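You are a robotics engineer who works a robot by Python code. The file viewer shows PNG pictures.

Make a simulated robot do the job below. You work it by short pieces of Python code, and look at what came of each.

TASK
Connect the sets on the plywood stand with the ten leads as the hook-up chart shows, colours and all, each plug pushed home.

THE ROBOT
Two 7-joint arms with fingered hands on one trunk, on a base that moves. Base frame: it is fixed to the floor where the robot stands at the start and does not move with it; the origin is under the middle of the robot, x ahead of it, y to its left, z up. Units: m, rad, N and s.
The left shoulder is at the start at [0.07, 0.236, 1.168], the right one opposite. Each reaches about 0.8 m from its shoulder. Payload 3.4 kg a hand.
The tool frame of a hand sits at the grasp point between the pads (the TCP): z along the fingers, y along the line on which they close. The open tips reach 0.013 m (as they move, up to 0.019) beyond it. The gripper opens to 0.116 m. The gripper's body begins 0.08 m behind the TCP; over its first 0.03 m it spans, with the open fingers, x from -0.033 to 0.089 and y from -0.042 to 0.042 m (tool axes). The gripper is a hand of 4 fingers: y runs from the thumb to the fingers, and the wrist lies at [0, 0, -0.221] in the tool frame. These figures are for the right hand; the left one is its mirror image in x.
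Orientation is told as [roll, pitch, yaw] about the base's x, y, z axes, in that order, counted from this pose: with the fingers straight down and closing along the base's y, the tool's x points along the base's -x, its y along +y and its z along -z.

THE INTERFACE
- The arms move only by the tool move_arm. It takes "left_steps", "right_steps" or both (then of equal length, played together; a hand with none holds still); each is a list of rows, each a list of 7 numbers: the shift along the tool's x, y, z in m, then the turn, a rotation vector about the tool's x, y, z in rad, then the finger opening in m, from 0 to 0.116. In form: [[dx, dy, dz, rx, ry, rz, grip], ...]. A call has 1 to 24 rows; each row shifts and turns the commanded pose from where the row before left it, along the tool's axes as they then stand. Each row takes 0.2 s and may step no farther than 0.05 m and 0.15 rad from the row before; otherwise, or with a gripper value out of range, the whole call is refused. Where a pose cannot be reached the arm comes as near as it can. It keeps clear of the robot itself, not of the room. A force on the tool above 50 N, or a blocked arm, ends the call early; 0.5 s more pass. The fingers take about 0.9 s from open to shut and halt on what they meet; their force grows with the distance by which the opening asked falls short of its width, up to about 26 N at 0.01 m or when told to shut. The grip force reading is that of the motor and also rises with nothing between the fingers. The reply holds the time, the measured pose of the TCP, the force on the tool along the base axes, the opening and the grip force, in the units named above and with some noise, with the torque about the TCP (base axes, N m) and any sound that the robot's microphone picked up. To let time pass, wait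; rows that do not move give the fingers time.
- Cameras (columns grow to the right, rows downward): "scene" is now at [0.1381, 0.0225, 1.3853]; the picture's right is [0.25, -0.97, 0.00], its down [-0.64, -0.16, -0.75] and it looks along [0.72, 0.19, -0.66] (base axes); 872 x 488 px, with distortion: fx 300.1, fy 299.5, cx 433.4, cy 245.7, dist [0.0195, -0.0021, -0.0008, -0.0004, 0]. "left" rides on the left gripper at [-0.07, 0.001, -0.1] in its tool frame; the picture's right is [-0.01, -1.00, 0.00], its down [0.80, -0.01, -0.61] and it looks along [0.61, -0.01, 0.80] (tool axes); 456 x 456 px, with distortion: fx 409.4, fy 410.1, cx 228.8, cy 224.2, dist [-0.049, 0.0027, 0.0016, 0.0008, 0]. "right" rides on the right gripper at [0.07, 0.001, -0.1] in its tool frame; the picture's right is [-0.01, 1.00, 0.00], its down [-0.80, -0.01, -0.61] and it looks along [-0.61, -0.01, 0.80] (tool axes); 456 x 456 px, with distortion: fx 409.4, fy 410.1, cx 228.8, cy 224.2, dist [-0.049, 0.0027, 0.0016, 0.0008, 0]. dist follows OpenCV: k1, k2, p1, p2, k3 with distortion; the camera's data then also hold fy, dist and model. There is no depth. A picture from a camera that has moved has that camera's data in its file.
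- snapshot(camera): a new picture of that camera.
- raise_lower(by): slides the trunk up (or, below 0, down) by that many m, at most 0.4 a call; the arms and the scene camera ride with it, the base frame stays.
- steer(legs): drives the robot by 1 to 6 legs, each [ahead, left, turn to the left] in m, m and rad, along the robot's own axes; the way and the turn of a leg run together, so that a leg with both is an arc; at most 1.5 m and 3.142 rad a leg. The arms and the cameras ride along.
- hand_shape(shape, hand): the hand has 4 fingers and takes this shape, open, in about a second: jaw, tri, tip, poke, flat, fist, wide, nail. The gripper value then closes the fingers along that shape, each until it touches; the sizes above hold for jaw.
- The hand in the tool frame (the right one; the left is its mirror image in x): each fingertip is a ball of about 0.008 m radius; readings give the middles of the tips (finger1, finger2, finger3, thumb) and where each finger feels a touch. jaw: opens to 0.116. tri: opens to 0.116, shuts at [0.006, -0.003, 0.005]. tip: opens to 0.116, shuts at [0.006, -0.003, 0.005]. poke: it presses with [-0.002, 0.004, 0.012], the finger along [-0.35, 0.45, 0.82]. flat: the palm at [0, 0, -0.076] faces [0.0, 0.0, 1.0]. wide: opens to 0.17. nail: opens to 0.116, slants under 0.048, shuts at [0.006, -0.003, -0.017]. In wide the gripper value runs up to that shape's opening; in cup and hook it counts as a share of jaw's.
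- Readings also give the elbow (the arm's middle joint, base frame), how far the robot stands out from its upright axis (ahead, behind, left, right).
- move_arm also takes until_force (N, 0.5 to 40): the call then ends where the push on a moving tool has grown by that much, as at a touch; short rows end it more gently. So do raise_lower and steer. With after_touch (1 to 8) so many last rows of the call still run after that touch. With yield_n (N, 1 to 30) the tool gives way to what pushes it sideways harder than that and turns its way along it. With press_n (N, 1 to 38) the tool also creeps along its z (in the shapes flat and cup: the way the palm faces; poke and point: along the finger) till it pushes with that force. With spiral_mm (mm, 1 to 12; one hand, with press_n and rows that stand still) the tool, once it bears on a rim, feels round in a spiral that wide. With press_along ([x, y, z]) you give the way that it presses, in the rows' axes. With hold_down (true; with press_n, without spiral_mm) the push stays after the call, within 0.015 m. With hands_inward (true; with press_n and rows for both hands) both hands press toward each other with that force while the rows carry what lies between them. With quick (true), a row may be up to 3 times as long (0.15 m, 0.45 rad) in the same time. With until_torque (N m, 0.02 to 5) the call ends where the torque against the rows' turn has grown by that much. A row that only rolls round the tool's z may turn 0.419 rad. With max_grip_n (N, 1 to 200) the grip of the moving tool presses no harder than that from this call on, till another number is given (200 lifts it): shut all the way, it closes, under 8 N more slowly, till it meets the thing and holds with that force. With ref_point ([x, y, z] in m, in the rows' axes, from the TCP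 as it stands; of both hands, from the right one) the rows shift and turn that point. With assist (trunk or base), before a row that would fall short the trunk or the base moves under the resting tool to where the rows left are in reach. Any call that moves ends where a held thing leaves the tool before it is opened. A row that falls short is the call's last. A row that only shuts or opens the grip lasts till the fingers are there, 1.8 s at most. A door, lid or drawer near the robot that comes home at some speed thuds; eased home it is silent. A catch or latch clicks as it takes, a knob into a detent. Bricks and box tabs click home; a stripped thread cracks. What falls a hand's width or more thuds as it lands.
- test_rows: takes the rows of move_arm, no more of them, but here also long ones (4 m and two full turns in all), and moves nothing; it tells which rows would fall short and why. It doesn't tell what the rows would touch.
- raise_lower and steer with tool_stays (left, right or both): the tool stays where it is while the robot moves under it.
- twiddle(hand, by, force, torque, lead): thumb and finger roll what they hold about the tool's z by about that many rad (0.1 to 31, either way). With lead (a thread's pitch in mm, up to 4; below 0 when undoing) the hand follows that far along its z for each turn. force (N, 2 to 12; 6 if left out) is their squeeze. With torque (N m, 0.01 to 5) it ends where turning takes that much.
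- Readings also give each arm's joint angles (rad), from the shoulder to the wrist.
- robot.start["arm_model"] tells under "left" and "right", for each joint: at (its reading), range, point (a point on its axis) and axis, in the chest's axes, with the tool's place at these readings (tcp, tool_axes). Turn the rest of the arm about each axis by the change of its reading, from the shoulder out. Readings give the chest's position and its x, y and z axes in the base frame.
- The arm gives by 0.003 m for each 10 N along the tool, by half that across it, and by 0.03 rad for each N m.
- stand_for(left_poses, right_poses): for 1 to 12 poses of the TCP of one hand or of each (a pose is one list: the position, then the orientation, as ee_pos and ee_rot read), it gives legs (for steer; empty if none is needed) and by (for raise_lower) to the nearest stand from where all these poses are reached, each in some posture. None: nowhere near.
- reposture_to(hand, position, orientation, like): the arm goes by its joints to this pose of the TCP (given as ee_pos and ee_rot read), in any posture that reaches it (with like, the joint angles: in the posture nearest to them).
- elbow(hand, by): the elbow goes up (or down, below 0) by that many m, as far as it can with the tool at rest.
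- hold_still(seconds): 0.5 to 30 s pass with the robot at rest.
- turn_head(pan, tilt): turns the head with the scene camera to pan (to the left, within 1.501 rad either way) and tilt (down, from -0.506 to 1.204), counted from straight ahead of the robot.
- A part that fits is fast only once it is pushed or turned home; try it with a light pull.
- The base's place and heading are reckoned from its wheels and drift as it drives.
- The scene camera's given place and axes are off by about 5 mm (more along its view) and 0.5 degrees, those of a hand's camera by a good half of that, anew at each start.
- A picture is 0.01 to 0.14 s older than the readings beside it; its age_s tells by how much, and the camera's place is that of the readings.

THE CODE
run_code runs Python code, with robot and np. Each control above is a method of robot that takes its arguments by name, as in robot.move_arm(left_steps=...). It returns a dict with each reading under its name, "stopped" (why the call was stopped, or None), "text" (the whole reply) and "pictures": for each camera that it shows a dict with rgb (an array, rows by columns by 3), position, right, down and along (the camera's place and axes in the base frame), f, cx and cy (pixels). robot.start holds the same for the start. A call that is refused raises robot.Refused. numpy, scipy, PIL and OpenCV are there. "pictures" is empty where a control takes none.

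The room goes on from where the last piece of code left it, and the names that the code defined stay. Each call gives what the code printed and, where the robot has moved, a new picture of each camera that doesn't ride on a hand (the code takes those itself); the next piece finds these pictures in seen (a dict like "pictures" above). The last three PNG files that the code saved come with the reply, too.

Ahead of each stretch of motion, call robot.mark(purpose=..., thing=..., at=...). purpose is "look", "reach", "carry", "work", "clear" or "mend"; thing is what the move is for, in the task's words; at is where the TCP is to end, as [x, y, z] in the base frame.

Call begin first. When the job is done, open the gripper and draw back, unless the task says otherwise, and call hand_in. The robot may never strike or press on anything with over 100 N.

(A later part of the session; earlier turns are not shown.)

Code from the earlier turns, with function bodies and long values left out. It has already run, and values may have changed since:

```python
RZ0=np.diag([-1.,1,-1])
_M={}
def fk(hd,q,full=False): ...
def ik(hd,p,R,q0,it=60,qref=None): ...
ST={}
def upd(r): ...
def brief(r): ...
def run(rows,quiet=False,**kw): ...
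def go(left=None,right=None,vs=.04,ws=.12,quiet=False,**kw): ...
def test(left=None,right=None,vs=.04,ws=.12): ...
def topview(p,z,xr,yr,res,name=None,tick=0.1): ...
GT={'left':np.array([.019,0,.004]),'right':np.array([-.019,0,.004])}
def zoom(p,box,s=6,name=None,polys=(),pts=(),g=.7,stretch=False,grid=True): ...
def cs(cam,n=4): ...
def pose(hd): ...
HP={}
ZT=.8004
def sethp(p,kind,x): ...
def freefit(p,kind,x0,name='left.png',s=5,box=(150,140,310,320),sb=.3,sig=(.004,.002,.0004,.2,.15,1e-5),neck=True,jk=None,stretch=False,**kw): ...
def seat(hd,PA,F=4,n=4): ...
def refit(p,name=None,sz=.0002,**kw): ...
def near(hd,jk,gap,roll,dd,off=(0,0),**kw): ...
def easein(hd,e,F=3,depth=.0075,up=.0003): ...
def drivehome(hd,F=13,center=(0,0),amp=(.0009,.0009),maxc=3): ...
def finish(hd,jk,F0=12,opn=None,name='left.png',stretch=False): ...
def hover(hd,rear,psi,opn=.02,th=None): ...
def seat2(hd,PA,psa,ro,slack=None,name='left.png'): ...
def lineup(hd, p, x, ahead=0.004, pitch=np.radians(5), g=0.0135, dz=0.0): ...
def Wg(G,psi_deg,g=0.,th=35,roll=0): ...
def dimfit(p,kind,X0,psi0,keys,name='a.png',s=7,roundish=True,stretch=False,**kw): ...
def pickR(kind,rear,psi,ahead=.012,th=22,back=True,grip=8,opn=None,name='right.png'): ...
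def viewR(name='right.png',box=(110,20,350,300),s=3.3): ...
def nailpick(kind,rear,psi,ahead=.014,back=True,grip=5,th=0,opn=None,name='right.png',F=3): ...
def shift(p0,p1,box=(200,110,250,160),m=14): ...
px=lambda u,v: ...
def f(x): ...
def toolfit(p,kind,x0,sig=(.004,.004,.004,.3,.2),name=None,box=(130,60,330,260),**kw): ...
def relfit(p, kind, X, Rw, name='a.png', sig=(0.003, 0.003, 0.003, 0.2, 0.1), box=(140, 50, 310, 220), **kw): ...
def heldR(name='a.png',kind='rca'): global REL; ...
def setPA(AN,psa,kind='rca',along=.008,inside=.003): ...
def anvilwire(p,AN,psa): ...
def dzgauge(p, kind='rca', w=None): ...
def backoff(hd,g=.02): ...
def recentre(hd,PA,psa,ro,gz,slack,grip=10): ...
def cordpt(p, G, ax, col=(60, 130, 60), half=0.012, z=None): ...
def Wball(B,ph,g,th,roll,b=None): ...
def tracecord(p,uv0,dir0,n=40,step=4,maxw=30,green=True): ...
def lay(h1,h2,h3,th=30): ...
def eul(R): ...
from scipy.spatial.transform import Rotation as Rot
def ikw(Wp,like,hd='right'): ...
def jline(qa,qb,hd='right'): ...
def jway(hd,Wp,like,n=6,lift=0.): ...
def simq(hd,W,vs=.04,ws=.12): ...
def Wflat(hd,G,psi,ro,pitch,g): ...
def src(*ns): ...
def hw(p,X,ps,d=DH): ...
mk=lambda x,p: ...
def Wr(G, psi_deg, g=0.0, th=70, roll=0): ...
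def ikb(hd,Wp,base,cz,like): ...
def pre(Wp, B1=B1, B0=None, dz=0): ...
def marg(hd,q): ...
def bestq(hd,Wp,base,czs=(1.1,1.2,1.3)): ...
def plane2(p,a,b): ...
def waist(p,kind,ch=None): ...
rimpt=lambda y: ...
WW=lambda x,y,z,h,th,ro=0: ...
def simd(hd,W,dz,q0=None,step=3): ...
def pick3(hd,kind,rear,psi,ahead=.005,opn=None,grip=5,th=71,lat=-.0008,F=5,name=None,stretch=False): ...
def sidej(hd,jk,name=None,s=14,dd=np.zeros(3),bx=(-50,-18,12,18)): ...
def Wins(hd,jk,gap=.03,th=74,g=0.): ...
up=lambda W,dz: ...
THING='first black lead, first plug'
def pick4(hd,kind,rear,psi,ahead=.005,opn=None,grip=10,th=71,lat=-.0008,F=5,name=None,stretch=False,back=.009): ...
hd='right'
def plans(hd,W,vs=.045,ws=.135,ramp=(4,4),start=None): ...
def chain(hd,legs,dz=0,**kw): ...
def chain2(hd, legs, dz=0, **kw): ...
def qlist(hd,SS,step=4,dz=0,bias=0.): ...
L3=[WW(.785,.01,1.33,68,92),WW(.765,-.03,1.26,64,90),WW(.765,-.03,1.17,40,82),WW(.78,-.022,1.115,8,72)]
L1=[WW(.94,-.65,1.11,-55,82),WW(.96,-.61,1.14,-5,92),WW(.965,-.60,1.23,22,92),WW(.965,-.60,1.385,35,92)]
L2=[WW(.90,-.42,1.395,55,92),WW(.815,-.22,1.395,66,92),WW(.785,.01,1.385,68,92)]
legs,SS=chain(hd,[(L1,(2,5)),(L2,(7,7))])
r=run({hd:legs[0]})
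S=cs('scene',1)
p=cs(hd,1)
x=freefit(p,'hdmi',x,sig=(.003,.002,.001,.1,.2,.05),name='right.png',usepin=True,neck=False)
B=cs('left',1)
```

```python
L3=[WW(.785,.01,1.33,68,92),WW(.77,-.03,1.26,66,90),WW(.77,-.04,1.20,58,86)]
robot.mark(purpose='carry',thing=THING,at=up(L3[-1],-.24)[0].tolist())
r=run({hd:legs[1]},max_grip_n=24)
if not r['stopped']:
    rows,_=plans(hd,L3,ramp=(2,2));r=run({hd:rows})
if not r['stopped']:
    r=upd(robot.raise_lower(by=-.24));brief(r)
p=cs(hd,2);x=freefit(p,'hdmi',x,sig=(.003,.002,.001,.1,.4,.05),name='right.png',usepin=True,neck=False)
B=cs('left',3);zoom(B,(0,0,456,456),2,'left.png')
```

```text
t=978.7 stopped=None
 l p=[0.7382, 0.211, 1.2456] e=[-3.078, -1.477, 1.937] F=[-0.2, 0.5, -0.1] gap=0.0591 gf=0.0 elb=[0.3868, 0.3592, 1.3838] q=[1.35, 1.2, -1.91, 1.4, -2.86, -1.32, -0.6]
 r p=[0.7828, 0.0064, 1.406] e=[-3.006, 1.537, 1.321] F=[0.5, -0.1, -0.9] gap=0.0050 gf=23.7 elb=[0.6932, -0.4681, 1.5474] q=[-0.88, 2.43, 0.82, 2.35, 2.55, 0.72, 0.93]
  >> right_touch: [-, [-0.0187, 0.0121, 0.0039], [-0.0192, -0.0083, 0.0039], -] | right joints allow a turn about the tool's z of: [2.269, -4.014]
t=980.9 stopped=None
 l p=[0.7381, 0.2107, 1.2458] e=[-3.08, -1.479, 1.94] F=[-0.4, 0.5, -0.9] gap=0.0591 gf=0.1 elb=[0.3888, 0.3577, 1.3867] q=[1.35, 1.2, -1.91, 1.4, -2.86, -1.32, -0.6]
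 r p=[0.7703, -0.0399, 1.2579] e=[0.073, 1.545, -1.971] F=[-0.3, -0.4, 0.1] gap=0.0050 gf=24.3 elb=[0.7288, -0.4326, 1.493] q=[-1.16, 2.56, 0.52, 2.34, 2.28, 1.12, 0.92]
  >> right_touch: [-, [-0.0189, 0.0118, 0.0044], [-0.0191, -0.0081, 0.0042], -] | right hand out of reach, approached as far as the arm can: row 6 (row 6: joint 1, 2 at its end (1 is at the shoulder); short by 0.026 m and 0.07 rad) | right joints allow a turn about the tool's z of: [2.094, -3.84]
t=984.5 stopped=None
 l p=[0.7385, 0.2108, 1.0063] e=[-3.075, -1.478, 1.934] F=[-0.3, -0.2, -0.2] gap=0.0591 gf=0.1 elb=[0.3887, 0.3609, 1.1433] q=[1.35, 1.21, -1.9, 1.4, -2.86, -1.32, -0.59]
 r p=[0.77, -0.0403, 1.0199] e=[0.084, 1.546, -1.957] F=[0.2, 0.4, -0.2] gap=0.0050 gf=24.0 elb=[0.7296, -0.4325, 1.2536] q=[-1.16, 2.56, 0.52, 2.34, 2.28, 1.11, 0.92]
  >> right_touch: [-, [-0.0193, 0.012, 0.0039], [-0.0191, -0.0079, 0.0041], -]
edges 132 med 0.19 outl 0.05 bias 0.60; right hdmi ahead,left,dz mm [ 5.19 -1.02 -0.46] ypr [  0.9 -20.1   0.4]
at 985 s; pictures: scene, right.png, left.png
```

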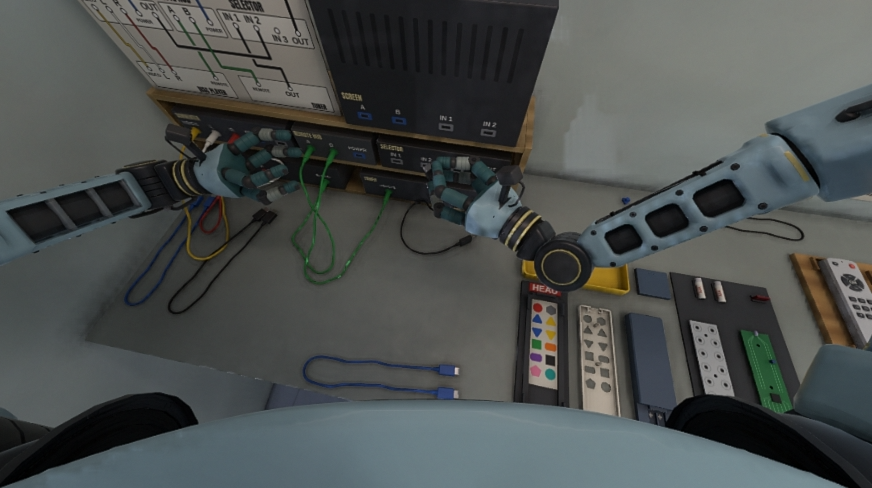

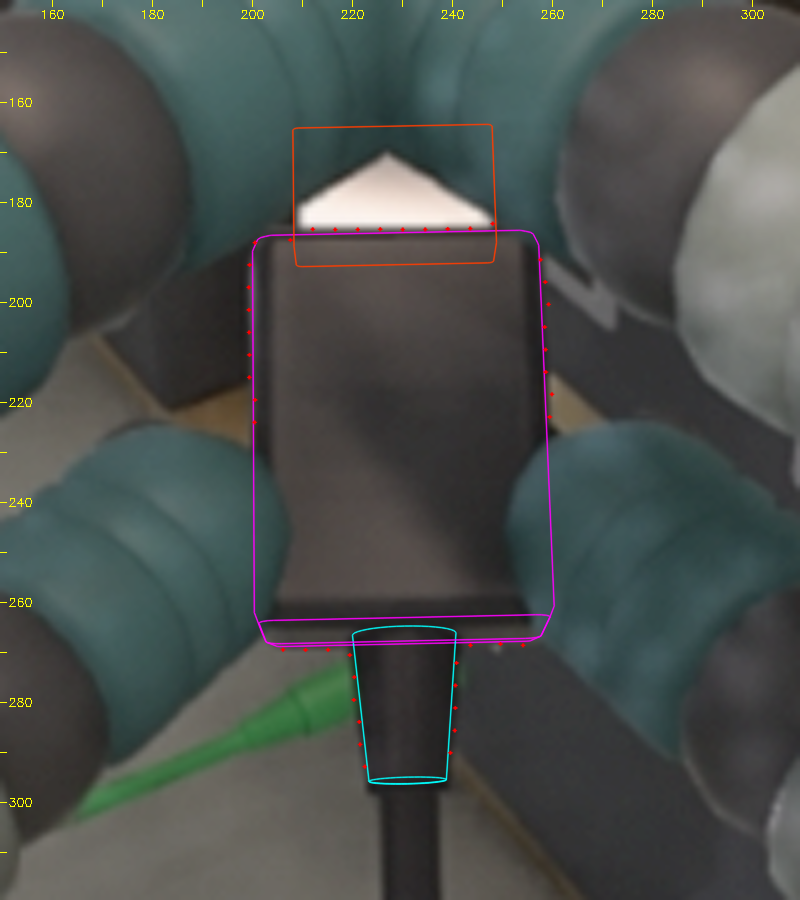

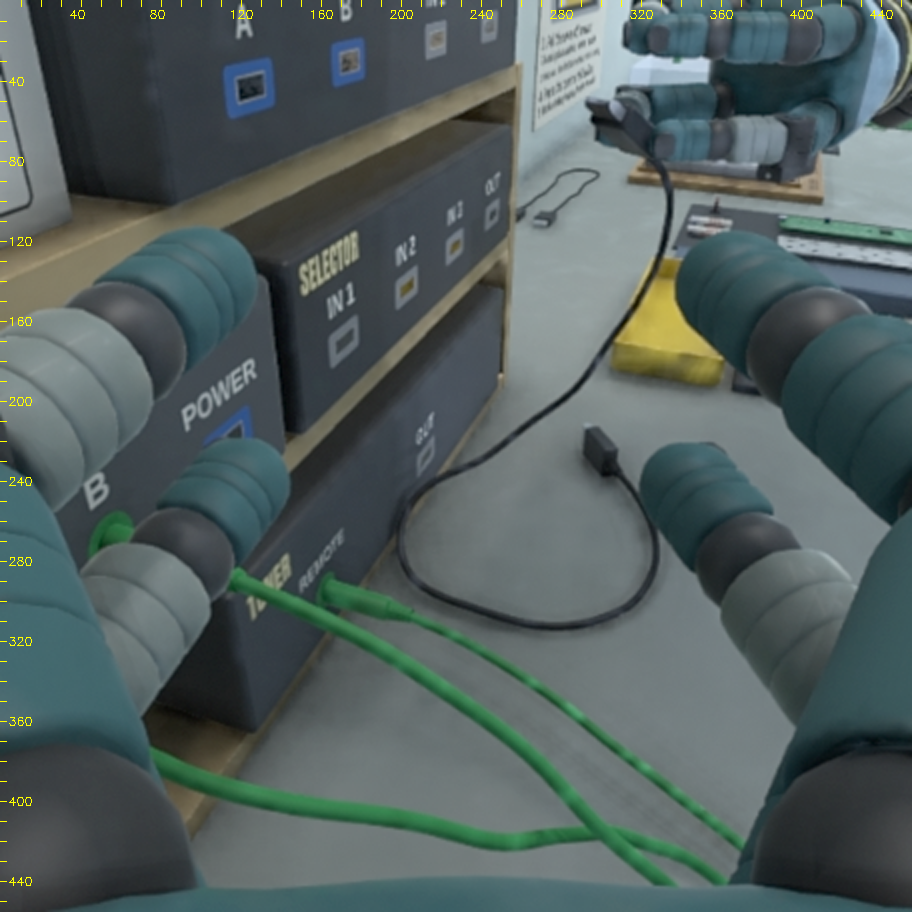

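```python
sethp(p,'hdmi',x)
def selfmotion(hd,q0,sgn,n=120,st=.06,show=8):
    c=np.array(ST['chest position']);A=np.array(ST['chest axes']).T;rg=_M[hd][5];q=np.array(q0,float);p0,R0_=fk(hd,q);prev=None
    for i in range(n):
        pp,RR,ps,As=fk(hd,q,True);J=np.vstack([np.cross(As,pp-ps).T,As.T]);v=np.linalg.svd(J)[2][-1]
        if prev is None: v*=sgn*np.sign(v[np.abs(v).argmax()])
        elif v@prev<0: v=-v
        prev=v;q=q+st*v
        for _ in range(3):
            pp,RR,ps,As=fk(hd,q,True);J=np.vstack([np.cross(As,pp-ps).T,As.T]);q=q+np.linalg.pinv(J)@np.r_[p0-pp,Rot.from_matrix(R0_@RR.T).as_rotvec()]
        if i%show==0: print(i,np.round(q,2),'m %.2f'%np.minimum(q-rg[:,0],rg[:,1]-q).min(),np.round(c+A@ps[3],2))
q=ST['right_joint angles'];print(_M['right'][5].T)
selfmotion('right',q,1);print();selfmotion('right',q,-1)
S=cs('scene',6);topview(S,ZT+.004,(.55,.95),(-.3,.3),.0006,'a.png',tick=.05)
```

```text
[[-1.1519 -0.4014 -2.5656  0.0349 -2.8623 -2.0071 -3.002 ]
 [ 2.9671  2.5656  2.5656  2.5133  2.8623  2.0071  3.002 ]]
0 [-1.13  2.59  0.49  2.34  2.29  1.14  0.95] m -0.03 [ 0.73 -0.43  1.26]
8 [-0.99  2.89  0.34  2.34  2.38  1.35  1.16] m -0.32 [ 0.72 -0.35  1.3 ]
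16 [-0.9   3.2   0.23  2.34  2.52  1.55  1.4 ] m -0.63 [ 0.69 -0.28  1.33]
24 [-0.84  3.52  0.14  2.34  2.7   1.7   1.65] m -0.95 [ 0.64 -0.21  1.33]
32 [-0.81  3.83  0.06  2.34  2.9   1.79  1.92] m -1.26 [ 0.59 -0.15  1.3 ]
40 [-0.8   4.13 -0.03  2.34  3.12  1.83  2.21] m -1.56 [ 0.53 -0.11  1.26]
48 [-0.87  4.41 -0.18  2.34  3.33  1.81  2.48] m -1.85 [ 0.48 -0.09  1.21]
56 [-1.12  4.57 -0.48  2.34  3.45  1.77  2.63] m -2.01 [ 0.45 -0.09  1.18]
64 [-1.45  4.62 -0.82  2.34  3.49  1.75  2.68] m -2.06 [ 0.44 -0.09  1.17]
72 [-1.78  4.64 -1.17  2.34  3.51  1.74  2.71] m -2.08 [ 0.44 -0.09  1.16]
80 [-2.12  4.65 -1.51  2.34  3.53  1.73  2.73] m -2.08 [ 0.43 -0.09  1.15]
88 [-2.45  4.64 -1.85  2.34  3.54  1.72  2.75] m -2.08 [ 0.43 -0.09  1.15]
96 [-2.79  4.63 -2.19  2.34  3.56  1.71  2.78] m -2.07 [ 0.43 -0.09  1.14]
104 [-3.12  4.6  -2.53  2.34  3.59  1.7   2.81] m -2.03 [ 0.42 -0.1   1.13]
112 [-3.42  4.49 -2.87  2.34  3.65  1.65  2.91] m -2.26 [ 0.41 -0.11  1.11]

0 [-1.18  2.53  0.54  2.34  2.28  1.09  0.9 ] m -0.03 [ 0.73 -0.44  1.25]
8 [-1.4   2.31  0.78  2.34  2.24  0.89  0.71] m -0.25 [ 0.72 -0.49  1.19]
16 [-1.68  2.18  1.06  2.34  2.25  0.74  0.53] m -0.53 [ 0.7  -0.52  1.15]
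24 [-1.98  2.12  1.37  2.34  2.29  0.62  0.37] m -0.83 [ 0.68 -0.53  1.11]
32 [-2.28  2.11  1.67  2.34  2.37  0.51  0.19] m -1.13 [ 0.65 -0.54  1.08]
40 [-2.55  2.14  1.95  2.34  2.5   0.42 -0.04] m -1.40 [ 0.63 -0.54  1.04]
48 [-2.77  2.21  2.17  2.34  2.7   0.36 -0.33] m -1.62 [ 0.61 -0.54  1.02]
56 [-2.92  2.29  2.33  2.34  2.95  0.32 -0.66] m -1.77 [ 0.58 -0.53  0.99]
64 [-3.04  2.38  2.45  2.34  3.22  0.31 -1.01] m -1.89 [ 0.56 -0.52  0.97]
72 [-3.14  2.48  2.56  2.34  3.49  0.34 -1.36] m -1.99 [ 0.54 -0.51  0.95]
80 [-3.23  2.61  2.66  2.34  3.74  0.41 -1.71] m -2.08 [ 0.51 -0.48  0.94]
88 [-3.33  2.81  2.77  2.34  3.94  0.54 -2.05] m -2.18 [ 0.47 -0.45  0.92]
96 [-3.42  3.08  2.88  2.34  4.03  0.73 -2.35] m -2.27 [ 0.43 -0.39  0.91]
104 [-3.49  3.4   2.97  2.34  4.03  0.97 -2.6 ] m -2.34 [ 0.39 -0.31  0.92]
112 [-3.54  3.73  3.06  2.34  3.97  1.2  -2.82] m -2.39 [ 0.37 -0.23  0.96]
at 985 s; pictures: a.png
```

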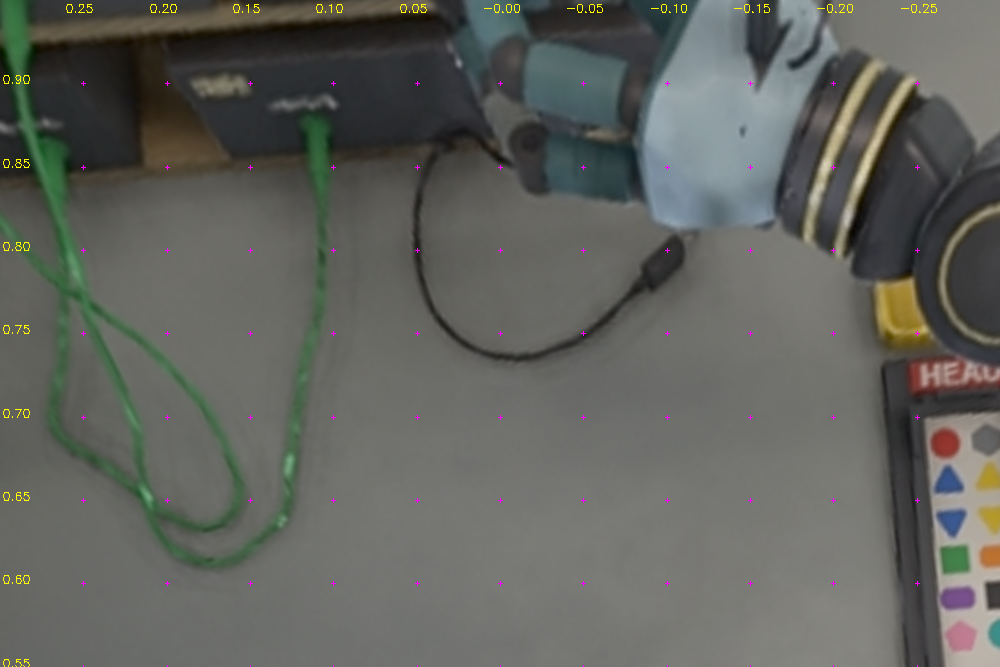

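```python
def circle(hd,Wp,q0,dz=0,st=.08,n=110):
    c=np.array(ST['chest position'])+[0,0,dz];A=np.array(ST['chest axes']).T;rg=_M[hd][5]
    p0=A.T@(Wp[0]-c);R0_=A.T@Wp[1];q=np.array(q0,float)
    def fix(q,k):
        for _ in range(k):
            pp,RR,ps,As=fk(hd,q,True);J=np.vstack([np.cross(As,pp-ps).T,As.T]);dq=np.linalg.pinv(J,1e-3)@np.r_[p0-pp,Rot.from_matrix(R0_@RR.T).as_rotvec()];q=q+dq*min(1,.15/(np.abs(dq).max()+1e-9))
        return q
    q=fix(q,25);prev=None;out=[]
    for i in range(n):
        pp,RR,ps,As=fk(hd,q,True);J=np.vstack([np.cross(As,pp-ps).T,As.T]);v=np.linalg.svd(J)[2][-1]
        if prev is None:
            if (fk(hd,q+.01*v,True)[2][3]-ps[3])[2]>0: v=-v
        elif v@prev<0: v=-v
        prev=v;q=fix(q+st*v,2);out.append(np.r_[q,c+A@ps[3]])
    return np.array(out)
q=np.array(ST['right_joint angles'])
for G,h,dz in [((.78,-.04,1.0),90,0),((.78,-.1,1.0),100,0),((.79,-.15,1.0),90,0),((.79,-.2,1.0),90,0),((.8,-.25,1.0),80,0),((.79,-.15,1.1),90,0),((.79,-.2,1.1),90,0),((.79,-.15,.93),90,0),((.79,-.2,.93),90,0),((.8,-.3,1.0),80,0),((.79,-.1,1.15),100,0)]:
    o=circle('right',WW(*G,h,88),q,dz);k=np.argmax(o[:,1]<.8) if (o[:,1]<.8).any() else len(o)
    print(G,h,'start',np.round(o[0,:7],2),'min q1 %.2f'%o[:k+1,0].min(),'end',np.round(o[min(k,len(o)-1)],2))
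```

```text
(0.78, -0.04, 1.0) 90 start [-1.09  2.52  0.44  2.01  1.43  0.88  1.71] min q1 -3.09 end [-2.13  4.24  4.58  2.01 -2.96  2.2   2.84  0.53 -0.11  1.1 ]
(0.78, -0.1, 1.0) 100 start [-1.    2.5   0.25  1.91  1.09  1.1   1.97] min q1 -3.02 end [-1.92  4.01  4.79  1.91 -3.21  2.5   2.68  0.6  -0.13  1.1 ]
(0.79, -0.15, 1.0) 90 start [-0.87  2.35  0.08  2.03  1.13  1.06  1.87] min q1 -3.22 end [-2.25  3.93  4.48  2.03 -2.7   2.49  3.05  0.58 -0.15  1.04]
(0.79, -0.2, 1.0) 90 start [-0.77  2.3  -0.1   2.01  1.02  1.17  1.92] min q1 -3.37 end [-2.51  3.71  4.24  2.01 -2.22  2.46  3.4   0.58 -0.21  0.98]
(0.8, -0.25, 1.0) 80 start [-0.6   2.23 -0.34  2.07  1.07  1.18  1.86] min q1 -0.60 end [ 3.91  3.67 -1.8   2.07 -2.32  2.53  3.32  0.61 -0.21  1.  ]
(0.79, -0.15, 1.1) 90 start [-0.44  2.3  -0.02  2.16  1.05  0.96  2.16] min q1 -3.05 end [-2.31  3.87  4.12  2.16 -2.37  2.45  3.6   0.59 -0.16  1.04]
(0.79, -0.2, 1.1) 90 start [-0.31  2.31 -0.24  2.14  0.96  1.11  2.2 ] min q1 -0.31 end [ 3.88  3.64 -2.21  2.14 -2.02  2.43  3.84  0.61 -0.21  1.  ]
(0.79, -0.15, 0.93) 90 start [-1.17  2.42  0.16  1.87  1.18  1.16  1.74] min q1 -3.26 end [-2.15  3.88  4.77  1.87 -3.    2.45  2.64  0.6  -0.16  1.05]
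(0.79, -0.2, 0.93) 90 start [-1.11  2.35  0.03  1.85  1.08  1.25  1.78] min q1 -3.35 end [-2.27  3.75  4.67  1.85 -2.81  2.55  2.78  0.61 -0.19  1.02]
(0.8, -0.3, 1.0) 80 start [-0.54  2.24 -0.49  1.99  0.99  1.32  1.91] min q1 -0.54 end [ 4.19  3.51 -1.52  1.99 -2.74  2.75  3.01  0.67 -0.23  1.04]
(0.79, -0.1, 1.15) 100 start [-0.53  2.41  0.24  2.01  0.99  1.01  2.39] min q1 -2.68 end [-1.62  4.05  4.66  2.01 -3.15  2.56  3.13  0.6  -0.12  1.17]
at 985 s; pictures: none, as the robot has not moved
```

```python
def jline(hd,Wp,like,n=8,q0=None,base=None):
    c=np.array(ST['chest position']);A=np.array(ST['chest axes']).T;q0=np.array(ST[hd+'_joint angles'] if q0 is None else q0)
    q1,e=ik(hd,A.T@(Wp[0]-c),A.T@Wp[1],like,qref=np.array(like));print('q1',np.round(q1,2),'%.4f'%e)
    for u in np.linspace(0,1,n+1):
        p_,R_,ps,_=fk(hd,q0+(q1-q0)*u,True);p_=c+A@p_;R_=A@R_
        print('  G',np.round(p_+R_@GT[hd],3),'hdg %.0f pitch %.0f'%(np.degrees(np.arctan2(R_[1,2],R_[0,2])),np.degrees(np.arcsin(R_[2,2]))),'up',np.round(R_[:,0],1),'elb',np.round(c+A@ps[3],2))
    return q1
for W,like in [(WW(.74,-.03,.93,35,72),[.5,.5,-1.6,2.1,2.3,1.2,.2]),(WW(.74,-.03,.93,35,72),[.1,.4,-1.2,2.1,2.1,1.0,0]),(WW(.74,-.06,.97,60,80),[.1,.5,-1.,2.2,2.1,.5,0]),(WW(.72,-.0,.93,10,72),[.1,.2,-1.3,1.9,2.1,1.5,0])]:
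    jline('right',W,like)
```

```text
q1 [ 0.68  0.58 -1.51  2.32  2.65  1.38 -0.23] 0.0001
  G [ 0.77  -0.039  1.001] hdg 63 pitch -1 up [0. 0. 1.] elb [ 0.73 -0.43  1.25]
  G [ 0.878 -0.162  1.022] hdg 42 pitch 0 up [-0.1  0.1  1. ] elb [ 0.69 -0.51  1.27]
  G [ 0.926 -0.286  1.033] hdg 23 pitch 3 up [-0.1  0.2  1. ] elb [ 0.64 -0.57  1.26]
  G [ 0.929 -0.376  1.014] hdg 7 pitch 2 up [-0.1  0.2  1. ] elb [ 0.6  -0.61  1.22]
  G [ 0.911 -0.403  0.968] hdg -3 pitch -3 up [0.1 0.2 1. ] elb [ 0.57 -0.62  1.16]
  G [ 0.888 -0.362  0.918] hdg -4 pitch -11 up [0.2 0.1 1. ] elb [ 0.56 -0.61  1.09]
  G [ 0.859 -0.265  0.891] hdg 4 pitch -17 up [0.3 0.  1. ] elb [ 0.58 -0.57  1.04]
  G [ 0.814 -0.142  0.899] hdg 18 pitch -20 up [0.3 0.1 0.9] elb [ 0.62 -0.51  1.  ]
  G [ 0.74 -0.03  0.93] hdg 35 pitch -18 up [0.3 0.2 1. ] elb [ 0.66 -0.44  0.99]
q1 [ 0.27  0.5  -1.18  2.32  2.55  1.21 -0.53] 0.0001
  G [ 0.77  -0.039  1.001] hdg 63 pitch -1 up [0. 0. 1.] elb [ 0.73 -0.43  1.25]
  G [ 0.869 -0.153  1.013] hdg 44 pitch -0 up [-0.1  0.2  1. ] elb [ 0.69 -0.51  1.26]
  G [ 0.915 -0.267  1.015] hdg 26 pitch 0 up [-0.1  0.3  1. ] elb [ 0.65 -0.57  1.25]
  G [ 0.919 -0.353  0.992] hdg 12 pitch -1 up [-0.   0.3  0.9] elb [ 0.6  -0.61  1.21]
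  G [ 0.9   -0.386  0.947] hdg 2 pitch -6 up [0.1 0.3 0.9] elb [ 0.56 -0.62  1.15]
  G [ 0.873 -0.357  0.898] hdg -0 pitch -13 up [0.2 0.2 0.9] elb [ 0.54 -0.61  1.08]
  G [ 0.843 -0.273  0.869] hdg 6 pitch -19 up [0.3 0.2 0.9] elb [ 0.54 -0.57  1.02]
  G [ 0.803 -0.154  0.879] hdg 18 pitch -21 up [0.3 0.2 0.9] elb [ 0.55 -0.52  0.97]
  G [ 0.74 -0.03  0.93] hdg 35 pitch -18 up [0.3 0.2 1. ] elb [ 0.58 -0.44  0.94]
q1 [ 0.45  1.03 -1.15  2.46  2.75  0.56 -0.34] 0.0000
  G [ 0.77  -0.039  1.001] hdg 63 pitch -1 up [0. 0. 1.] elb [ 0.73 -0.43  1.25]
  G [ 0.848 -0.129  1.001] hdg 49 pitch -5 up [-0.1  0.2  1. ] elb [ 0.7  -0.49  1.27]
  G [ 0.89  -0.217  1.002] hdg 37 pitch -8 up [-0.1  0.3  0.9] elb [ 0.66 -0.54  1.28]
  G [ 0.902 -0.282  0.991] hdg 27 pitch -10 up [-0.   0.4  0.9] elb [ 0.62 -0.58  1.26]
  G [ 0.893 -0.309  0.968] hdg 23 pitch -14 up [0.1 0.4 0.9] elb [ 0.59 -0.61  1.22]
  G [ 0.873 -0.291  0.944] hdg 25 pitch -17 up [0.2 0.3 0.9] elb [ 0.57 -0.62  1.17]
  G [ 0.845 -0.233  0.93 ] hdg 33 pitch -17 up [0.2 0.3 0.9] elb [ 0.57 -0.61  1.12]
  G [ 0.803 -0.149  0.939] hdg 45 pitch -15 up [0.2 0.2 1. ] elb [ 0.58 -0.59  1.07]
  G [ 0.74 -0.06  0.97] hdg 60 pitch -10 up [0.1 0.2 1. ] elb [ 0.61 -0.55  1.04]
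q1 [ 0.24  0.02 -1.29  1.97  2.15  1.64 -0.44] 0.0001
  G [ 0.77  -0.039  1.001] hdg 63 pitch -1 up [0. 0. 1.] elb [ 0.73 -0.43  1.25]
  G [ 0.893 -0.178  1.026] hdg 39 pitch 4 up [-0.2  0.1  1. ] elb [ 0.69 -0.52  1.25]
  G [ 0.939 -0.325  1.03 ] hdg 17 pitch 9 up [-0.2  0.2  0.9] elb [ 0.63 -0.58  1.23]
  G [ 0.929 -0.433  0.992] hdg -2 pitch 8 up [-0.1  0.3  0.9] elb [ 0.57 -0.62  1.17]
  G [ 0.891 -0.467  0.921] hdg -15 pitch 2 up [0.  0.3 1. ] elb [ 0.53 -0.62  1.09]
  G [ 0.852 -0.416  0.849] hdg -21 pitch -7 up [0.2 0.2 1. ] elb [ 0.51 -0.58  1.01]
  G [ 0.819 -0.297  0.815] hdg -17 pitch -16 up [0.3 0.1 0.9] elb [ 0.51 -0.51  0.95]
  G [ 0.781 -0.144  0.842] hdg -6 pitch -21 up [0.4 0.  0.9] elb [ 0.52 -0.42  0.91]
  G [ 0.72 -0.    0.93] hdg 10 pitch -18 up [0.3 0.1 1. ] elb [ 0.54 -0.32  0.92]
at 985 s; pictures: none, as the robot has not moved
```

```python
q=np.array(ST['right_joint angles'])
for y in(-.19,-.21,-.22,-.23,-.24,-.26):
    W=WW(.79,y,1.02,75,88);o=circle('right',W,q,0,st=.06,n=70);k=np.abs(o[:,1]-np.pi/2).argmin();print(y,np.round(o[0,:7],2),np.round(o[k],2))
W=WW(.79,-.24,1.02,75,88)
Q,e=simq('right',[W]);print(Q[-1],e)
jline('right',W,[.0,.8,-.4,2.2,1.5,-.2,1.0],q0=Q[-1])
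jline('right',W,[.5,.8,-1.0,2.2,2.5,.2,.2],q0=Q[-1])
r=test(right=[W])
```

```text
-0.19 [-0.55  2.21 -0.21  2.28  1.3   0.95  1.68] [ 1.05  1.63 -1.56  2.28  0.51  0.48  2.24  0.56 -0.62  1.17]
-0.21 [-0.5   2.22 -0.31  2.26  1.24  1.01  1.73] [ 1.04  1.68 -1.56  2.26  0.45  0.54  2.29  0.55 -0.63  1.18]
-0.22 [-0.47  2.23 -0.36  2.25  1.22  1.04  1.75] [ 1.05  1.71 -1.58  2.25  0.43  0.58  2.32  0.54 -0.63  1.19]
-0.23 [-0.46  2.24 -0.4   2.24  1.2   1.07  1.76] [ 1.05  1.74 -1.58  2.24  0.41  0.61  2.34  0.53 -0.63  1.19]
-0.24 [-0.44  2.25 -0.44  2.23  1.18  1.11  1.78] [ 1.04  1.76 -1.58  2.23  0.39  0.65  2.36  0.53 -0.63  1.19]
-0.26 [-0.42  2.27 -0.51  2.2   1.14  1.17  1.8 ] [ 1.02  1.8  -1.56  2.2   0.37  0.72  2.38  0.52 -0.63  1.2 ]
[-0.4497  2.264  -0.436   2.2294  1.1852  1.1162  1.7723] 0.0019305448343684163
q1 [-0.44  0.58  0.44  2.23  2.05 -1.02  0.42] 0.0000
  G [ 0.79 -0.24  1.02] hdg 75 pitch -2 up [0. 0. 1.] elb [ 0.62 -0.55  1.32]
  G [ 0.826 -0.23   1.004] hdg 66 pitch -3 up [-0.   0.1  1. ] elb [ 0.61 -0.58  1.28]
  G [ 0.854 -0.227  0.991] hdg 58 pitch -6 up [-0.   0.1  1. ] elb [ 0.6  -0.6   1.23]
  G [ 0.869 -0.225  0.981] hdg 54 pitch -9 up [0.  0.2 1. ] elb [ 0.58 -0.62  1.18]
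  G [ 0.873 -0.225  0.975] hdg 54 pitch -12 up [0.1 0.2 1. ] elb [ 0.55 -0.62  1.13]
  G [ 0.865 -0.225  0.976] hdg 56 pitch -14 up [0.1 0.2 1. ] elb [ 0.53 -0.61  1.08]
  G [ 0.847 -0.225  0.985] hdg 62 pitch -13 up [0.1 0.2 1. ] elb [ 0.5  -0.6   1.04]
  G [ 0.822 -0.23   1.   ] hdg 68 pitch -9 up [0.1 0.1 1. ] elb [ 0.48 -0.57  1.  ]
  G [ 0.79 -0.24  1.02] hdg 75 pitch -2 up [0. 0. 1.] elb [ 0.45 -0.54  0.97]
q1 [-0.6   0.85  0.43  2.23  2.33 -0.8   0.22] 0.0000
  G [ 0.79 -0.24  1.02] hdg 75 pitch -2 up [0. 0. 1.] elb [ 0.62 -0.55  1.32]
  G [ 0.828 -0.233  1.002] hdg 65 pitch -4 up [-0.   0.1  1. ] elb [ 0.62 -0.57  1.28]
  G [ 0.855 -0.232  0.984] hdg 57 pitch -7 up [-0.   0.2  1. ] elb [ 0.61 -0.59  1.24]
  G [ 0.868 -0.233  0.968] hdg 53 pitch -11 up [0.  0.2 1. ] elb [ 0.59 -0.61  1.2 ]
  G [ 0.869 -0.232  0.957] hdg 53 pitch -15 up [0.1 0.2 1. ] elb [ 0.57 -0.62  1.16]
  G [ 0.858 -0.23   0.955] hdg 56 pitch -17 up [0.2 0.3 1. ] elb [ 0.55 -0.62  1.12]
  G [ 0.84  -0.227  0.966] hdg 62 pitch -16 up [0.2 0.2 1. ] elb [ 0.52 -0.62  1.09]
  G [ 0.817 -0.229  0.988] hdg 69 pitch -11 up [0.1 0.2 1. ] elb [ 0.49 -0.61  1.05]
  G [ 0.79 -0.24  1.02] hdg 75 pitch -2 up [0. 0. 1.] elb [ 0.46 -0.59  1.02]
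7 rows: every row is in reach
right fingertips at the last pose, as now bent (base frame): [[0.795, -0.243, 1.058], [0.804, -0.246, 1.02], [0.776, -0.238, 1.02], [0.785, -0.24, 1.058]]
at 985 s; pictures: scene
```

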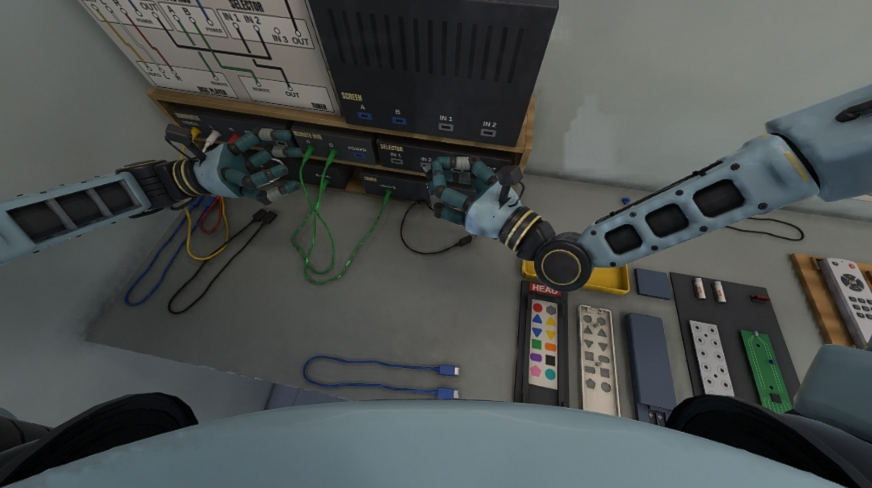

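```python
from scipy.optimize import brentq
c=np.array(ST['chest position']);A=np.array(ST['chest axes']).T
def wristof(q): return c+A@fk('right',q,True)[2][5]
qq=np.array([-.5,np.pi/2,0,2.2,1,1,1]);pole=c+A@fk('right',qq,True)[2][3]
for q2 in(1.5,1.55,1.57,1.6):
    print(q2,[np.round(c+A@fk('right',np.r_[q1,q2,qq[2:]],True)[2][3],3).tolist() for q1 in(-1,0,1,2)])
for h,th,x0,z0 in((75,88,.79,1.02),(62,92,.80,.98),(70,95,.79,.97)):
    best=None
    for y in np.arange(-.28,-.12,.005):
        o=circle('right',WW(x0,y,z0,h,th),q,0,st=.05,n=45);m=np.abs(o[:,1]-np.pi/2).min() if o[:,1].min()>np.pi/2 else -(np.pi/2-o[:,1].min())
        if best is None or m<best[0]: best=(m,y,o)
    print(h,th,x0,z0,'y',best[1]);print(np.round(best[2][::4],2))
```

```text
1.5 [[0.546, -0.625, 1.145], [0.575, -0.617, 1.16], [0.578, -0.616, 1.193], [0.553, -0.624, 1.214]]
1.55 [[0.558, -0.623, 1.153], [0.575, -0.618, 1.174], [0.567, -0.62, 1.201], [0.541, -0.628, 1.208]]
1.57 [[0.562, -0.622, 1.156], [0.575, -0.618, 1.18], [0.562, -0.622, 1.204], [0.536, -0.629, 1.206]]
1.6 [[0.569, -0.62, 1.16], [0.575, -0.618, 1.188], [0.556, -0.623, 1.208], [0.529, -0.631, 1.203]]
75 88 0.79 1.02 y -0.16999999999999993
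[[-0.62  2.2  -0.11  2.29  1.36  0.9   1.64  0.65 -0.54  1.3 ]
 [-0.6   2.08 -0.08  2.29  1.27  0.79  1.67  0.63 -0.56  1.28]
 [-0.58  1.96 -0.05  2.29  1.16  0.69  1.73  0.62 -0.58  1.25]
 [-0.57  1.85 -0.03  2.29  1.04  0.6   1.81  0.61 -0.6   1.23]
 [-0.56  1.75 -0.    2.29  0.92  0.53  1.9   0.6  -0.61  1.21]
 [-0.57  1.67  0.03  2.29  0.78  0.47  2.    0.59 -0.61  1.19]
 [-0.63  1.61  0.11  2.29  0.67  0.43  2.1   0.58 -0.62  1.18]
 [-0.75  1.59  0.25  2.29  0.62  0.42  2.14  0.58 -0.62  1.17]
 [-0.89  1.58  0.39  2.29  0.6   0.42  2.15  0.57 -0.62  1.17]
 [-1.03  1.58  0.53  2.29  0.59  0.42  2.16  0.57 -0.62  1.17]
 [-1.18  1.58  0.67  2.29  0.59  0.41  2.16  0.57 -0.62  1.17]
 [-1.32  1.58  0.81  2.29  0.58  0.41  2.16  0.57 -0.62  1.17]]
62 92 0.8 0.98 y -0.19999999999999996
[[-0.85  2.14 -0.1   2.28  1.56  1.09  1.32  0.66 -0.54  1.26]
 [-0.83  2.01 -0.07  2.28  1.48  0.96  1.32  0.64 -0.57  1.24]
 [-0.81  1.87 -0.05  2.28  1.4   0.84  1.34  0.62 -0.59  1.22]
 [-0.79  1.75 -0.02  2.28  1.31  0.73  1.38  0.6  -0.6   1.2 ]
 [-0.79  1.63  0.02  2.28  1.21  0.63  1.43  0.58 -0.61  1.18]
 [-0.9   1.58  0.14  2.28  1.16  0.59  1.46  0.57 -0.62  1.16]
 [-1.04  1.58  0.28  2.28  1.15  0.58  1.46  0.57 -0.62  1.16]
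 [-1.18  1.57  0.43  2.28  1.15  0.58  1.47  0.57 -0.62  1.16]
 [-1.32  1.57  0.57  2.28  1.15  0.58  1.47  0.57 -0.62  1.16]
 [-1.46  1.57  0.71  2.28  1.15  0.58  1.47  0.57 -0.62  1.16]
 [-1.6   1.57  0.85  2.28  1.15  0.58  1.47  0.57 -0.62  1.16]
 [-1.74  1.57  0.99  2.28  1.15  0.58  1.47  0.57 -0.62  1.16]]
70 95 0.79 0.97 y -0.21999999999999997
[[-0.92  2.16 -0.14  2.14  1.32  1.22  1.49  0.67 -0.54  1.25]
 [-0.88  2.04 -0.11  2.14  1.23  1.11  1.53  0.65 -0.56  1.24]
 [-0.85  1.91 -0.08  2.14  1.13  1.    1.58  0.63 -0.58  1.22]
 [-0.82  1.8  -0.06  2.14  1.03  0.91  1.64  0.61 -0.6   1.2 ]
 [-0.79  1.68 -0.04  2.14  0.91  0.82  1.72  0.59 -0.61  1.19]
 [-0.72  1.6  -0.08  2.14  0.81  0.76  1.79  0.57 -0.62  1.17]
 [-0.58  1.58 -0.21  2.14  0.78  0.75  1.81  0.57 -0.62  1.16]
 [-0.43  1.58 -0.35  2.14  0.78  0.75  1.81  0.57 -0.62  1.16]
 [-0.29  1.57 -0.49  2.14  0.78  0.75  1.81  0.57 -0.62  1.16]
 [-0.15  1.57 -0.63  2.14  0.78  0.75  1.81  0.57 -0.62  1.16]
 [-0.01  1.57 -0.77  2.14  0.78  0.75  1.81  0.57 -0.62  1.16]
 [ 0.13  1.57 -0.92  2.14  0.78  0.75  1.81  0.57 -0.62  1.16]]
at 985 s; pictures: none, as the robot has not moved
```

```python
W0=WW(.775,-.20,1.0,68,90)
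Q,e=simq('right',[W0]);print(Q[-1],e)
for Wt,like in((W0,[-.5,1.1,-.1,2.3,.9,.4,1.8]),(WW(.76,-.12,.96,60,84),[.0,1.0,-.8,2.3,1.8,.5,.8]),(WW(.75,-.10,.95,55,80),[.5,1.0,-1.3,2.3,2.2,.7,.4]),(WW(.74,-.15,.97,65,84),[.5,1.1,-1.3,2.3,1.8,.5,.9])):
    jline('right',Wt,like,q0=Q[-1],n=6)
```

```text
[-0.6482  2.2005 -0.2646  2.3558  1.4536  1.0596  1.4276] 0.0019305448343684163
q1 [-1.05  1.32  0.44  2.36  0.44  0.38  2.12] 0.0000
  G [ 0.775 -0.2    1.   ] hdg 68 pitch -0 up [ 0. -0.  1.] elb [ 0.65 -0.55  1.29]
  G [ 0.747 -0.175  1.004] hdg 74 pitch 3 up [ 0.1 -0.1  1. ] elb [ 0.64 -0.57  1.25]
  G [ 0.729 -0.16   1.009] hdg 78 pitch 5 up [ 0.1 -0.1  1. ] elb [ 0.62 -0.59  1.22]
  G [ 0.724 -0.154  1.013] hdg 80 pitch 6 up [ 0.1 -0.1  1. ] elb [ 0.6  -0.6   1.19]
  G [ 0.73  -0.158  1.013] hdg 79 pitch 5 up [ 0.1 -0.1  1. ] elb [ 0.58 -0.62  1.17]
  G [ 0.748 -0.173  1.008] hdg 75 pitch 3 up [ 0.  -0.1  1. ] elb [ 0.55 -0.63  1.15]
  G [ 0.775 -0.2    1.   ] hdg 68 pitch 0 up [ 0. -0.  1.] elb [ 0.51 -0.63  1.13]
q1 [ 0.19  1.27 -0.94  2.43  2.14  0.36  0.3 ] 0.0000
  G [ 0.775 -0.2    1.   ] hdg 68 pitch -0 up [ 0. -0.  1.] elb [ 0.65 -0.55  1.29]
  G [ 0.808 -0.232  0.992] hdg 57 pitch -2 up [-0.1  0.1  1. ] elb [ 0.62 -0.58  1.27]
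  G [ 0.824 -0.25   0.978] hdg 49 pitch -4 up [-0.   0.1  1. ] elb [ 0.59 -0.6   1.24]
  G [ 0.826 -0.249  0.962] hdg 45 pitch -6 up [-0.   0.1  1. ] elb [ 0.58 -0.62  1.2 ]
  G [ 0.815 -0.224  0.949] hdg 46 pitch -8 up [0.  0.1 1. ] elb [ 0.57 -0.62  1.16]
  G [ 0.794 -0.178  0.947] hdg 51 pitch -8 up [0.1 0.1 1. ] elb [ 0.57 -0.61  1.12]
  G [ 0.76 -0.12  0.96] hdg 60 pitch -6 up [0.1 0.1 1. ] elb [ 0.58 -0.6   1.08]
q1 [ 0.61  1.19 -1.4   2.47  2.42  0.63  0.04] 0.0001
  G [ 0.775 -0.2    1.   ] hdg 68 pitch -0 up [ 0. -0.  1.] elb [ 0.65 -0.55  1.29]
  G [ 0.82  -0.249  1.   ] hdg 52 pitch 0 up [-0.1  0.1  1. ] elb [ 0.61 -0.58  1.27]
  G [ 0.84  -0.279  0.988] hdg 40 pitch -1 up [-0.1  0.1  1. ] elb [ 0.58 -0.61  1.24]
  G [ 0.842 -0.277  0.967] hdg 34 pitch -4 up [-0.   0.1  1. ] elb [ 0.57 -0.62  1.19]
  G [ 0.828 -0.239  0.949] hdg 35 pitch -7 up [0.1 0.1 1. ] elb [ 0.57 -0.62  1.15]
  G [ 0.799 -0.175  0.942] hdg 43 pitch -9 up [0.1 0.1 1. ] elb [ 0.58 -0.6   1.11]
  G [ 0.75 -0.1   0.95] hdg 55 pitch -10 up [0.1 0.1 1. ] elb [ 0.61 -0.58  1.08]
q1 [ 0.52  1.51 -1.29  2.49  1.62  0.38  0.9 ] 0.0001
  G [ 0.775 -0.2    1.   ] hdg 68 pitch -0 up [ 0. -0.  1.] elb [ 0.65 -0.55  1.29]
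  G [ 0.795 -0.231  0.996] hdg 60 pitch -2 up [-0.   0.1  1. ] elb [ 0.61 -0.58  1.28]
  G [ 0.803 -0.248  0.988] hdg 55 pitch -4 up [-0.   0.1  1. ] elb [ 0.59 -0.6   1.26]
  G [ 0.801 -0.247  0.979] hdg 53 pitch -5 up [0.  0.1 1. ] elb [ 0.57 -0.61  1.24]
  G [ 0.79  -0.228  0.971] hdg 53 pitch -6 up [0.  0.1 1. ] elb [ 0.56 -0.62  1.21]
  G [ 0.77  -0.193  0.968] hdg 58 pitch -6 up [0.  0.1 1. ] elb [ 0.56 -0.62  1.17]
  G [ 0.74 -0.15  0.97] hdg 65 pitch -6 up [0.  0.1 1. ] elb [ 0.57 -0.62  1.15]
at 985 s; pictures: none, as the robot has not moved
```

```python
robot.mark(purpose='mend',thing=THING,at=W0[0].tolist())
r=go(right=[W0],vs=.035)
Wt=WW(.755,-.11,.95,56,82)
q1=jline('right',Wt,[.3,1.0,-1.05,2.3,2.2,.6,.4],n=6)
B=cs('left',3);zoom(B,(0,0,456,456),2,'left.png')
```

```text
t=987.1 stopped=None
 l p=[0.7385, 0.211, 1.0044] e=[-3.075, -1.478, 1.939] F=[0.2, 0.9, -0.5] gap=0.0591 gf=0.1 elb=[0.3877, 0.3596, 1.1449] q=[1.34, 1.2, -1.9, 1.39, -2.86, -1.32, -0.59]
 r p=[0.7718, -0.204, 1.0206] e=[-0.365, 1.56, -2.322] F=[-0.3, 0.1, -0.7] gap=0.0050 gf=24.2 elb=[0.6352, -0.5569, 1.2851] q=[-0.61, 2.16, -0.29, 2.38, 1.44, 1.02, 1.42]
  >> right_touch: [-, [-0.0182, 0.012, 0.0038], [-0.0189, -0.0079, 0.0037], -] | right joints allow a turn about the tool's z of: [1.571, -4.538]
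q1 [ 0.35  1.22 -1.15  2.45  2.3   0.51  0.11] 0.0001
  G [ 0.77  -0.2    1.002] hdg 68 pitch -0 up [0. 0. 1.] elb [ 0.64 -0.56  1.29]
  G [ 0.808 -0.237  0.996] hdg 54 pitch -1 up [-0.1  0.1  1. ] elb [ 0.61 -0.59  1.26]
  G [ 0.826 -0.258  0.982] hdg 45 pitch -2 up [-0.   0.1  1. ] elb [ 0.58 -0.61  1.23]
  G [ 0.828 -0.256  0.963] hdg 40 pitch -5 up [0.  0.1 1. ] elb [ 0.57 -0.62  1.19]
  G [ 0.817 -0.227  0.947] hdg 41 pitch -7 up [0.1 0.1 1. ] elb [ 0.57 -0.62  1.15]
  G [ 0.794 -0.175  0.941] hdg 46 pitch -9 up [0.1 0.1 1. ] elb [ 0.57 -0.61  1.11]
  G [ 0.755 -0.11   0.95 ] hdg 56 pitch -8 up [0.1 0.1 1. ] elb [ 0.59 -0.59  1.07]
at 988 s; pictures: scene, left.png
```

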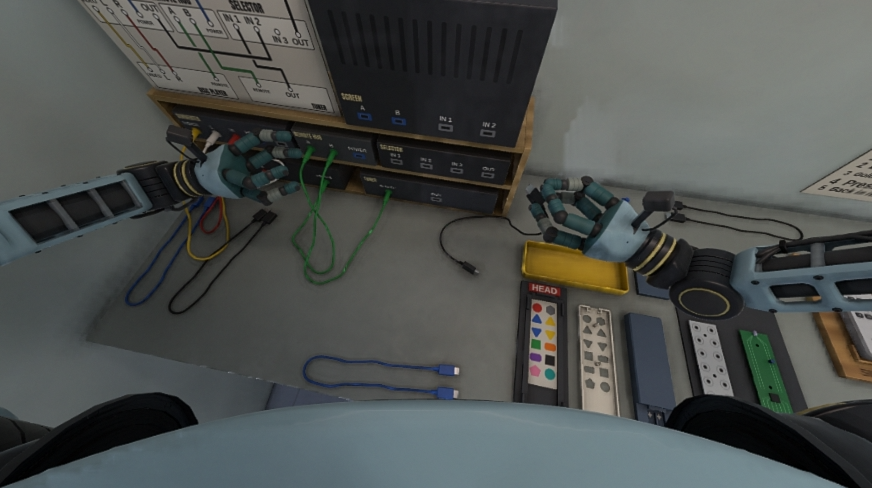

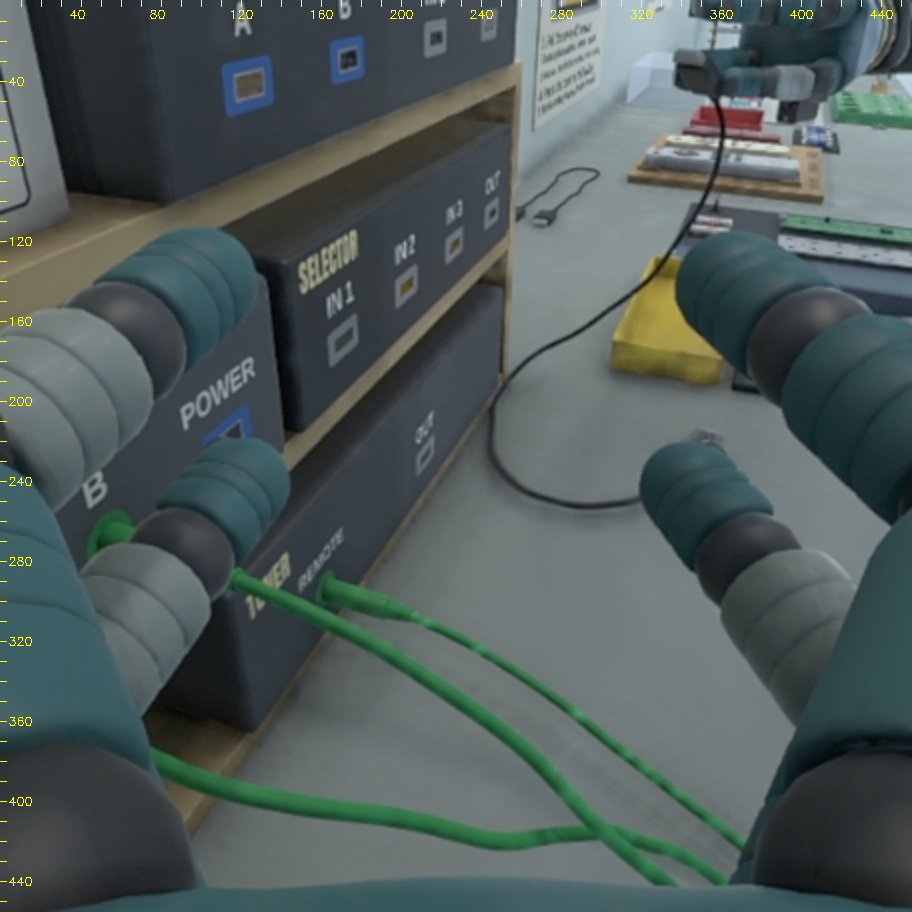

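```python
def eul(R): return Rot.from_matrix(R@RZ0.T).as_euler('xyz')
print([k for k in ST if 'rot' in k or 'pos' in k]);Rn=Rot.from_euler('xyz',ST['right_ee_rot']).as_matrix()@RZ0
err=Rot.from_matrix(Rn.T@pose('right')[1]).magnitude();print(err)
if err<.02:
    robot.mark(purpose='mend',thing=THING,at=Wt[0].tolist())
    r=upd(robot.reposture_to(hand='right',position=Wt[0].tolist(),orientation=eul(Wt[1]).tolist(),like=q1.tolist()));brief(r)
    p=cs(hd,2);x=freefit(p,'hdmi',x,sig=(.003,.002,.001,.1,.4,.05),name='right.png',usepin=True,neck=False)
    B=cs('left',3);zoom(B,(0,0,456,456),2,'left.png')
```

```text
['left_ee_pos', 'left_ee_rot', 'right_ee_pos', 'right_ee_rot', 'chest position']
0.005853266327433005
t=992.5 stopped=None
 l p=[0.7384, 0.2111, 1.0044] e=[-3.079, -1.479, 1.939] F=[0.1, 1.3, -0.1] gap=0.0591 gf=0.1 elb=[0.3895, 0.3607, 1.1426] q=[1.35, 1.2, -1.9, 1.39, -2.86, -1.32, -0.59]
 r p=[0.755, -0.1102, 0.9689] e=[0.013, 1.428, -2.154] F=[-0.1, -0.1, -0.5] gap=0.0051 gf=23.5 elb=[0.5881, -0.5876, 1.0688] q=[0.34, 1.22, -1.15, 2.46, 2.3, 0.52, 0.1]
  >> right_touch: [-, [-0.0194, 0.012, 0.0039], [-0.0196, -0.0082, 0.0041], -]
edges 134 med 0.23 outl 0.08 bias 0.42; right hdmi ahead,left,dz mm [ 5.62 -1.16  0.71] ypr [  0.3 -15.1   1.2]
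at 992 s; pictures: scene, right.png, left.png
```

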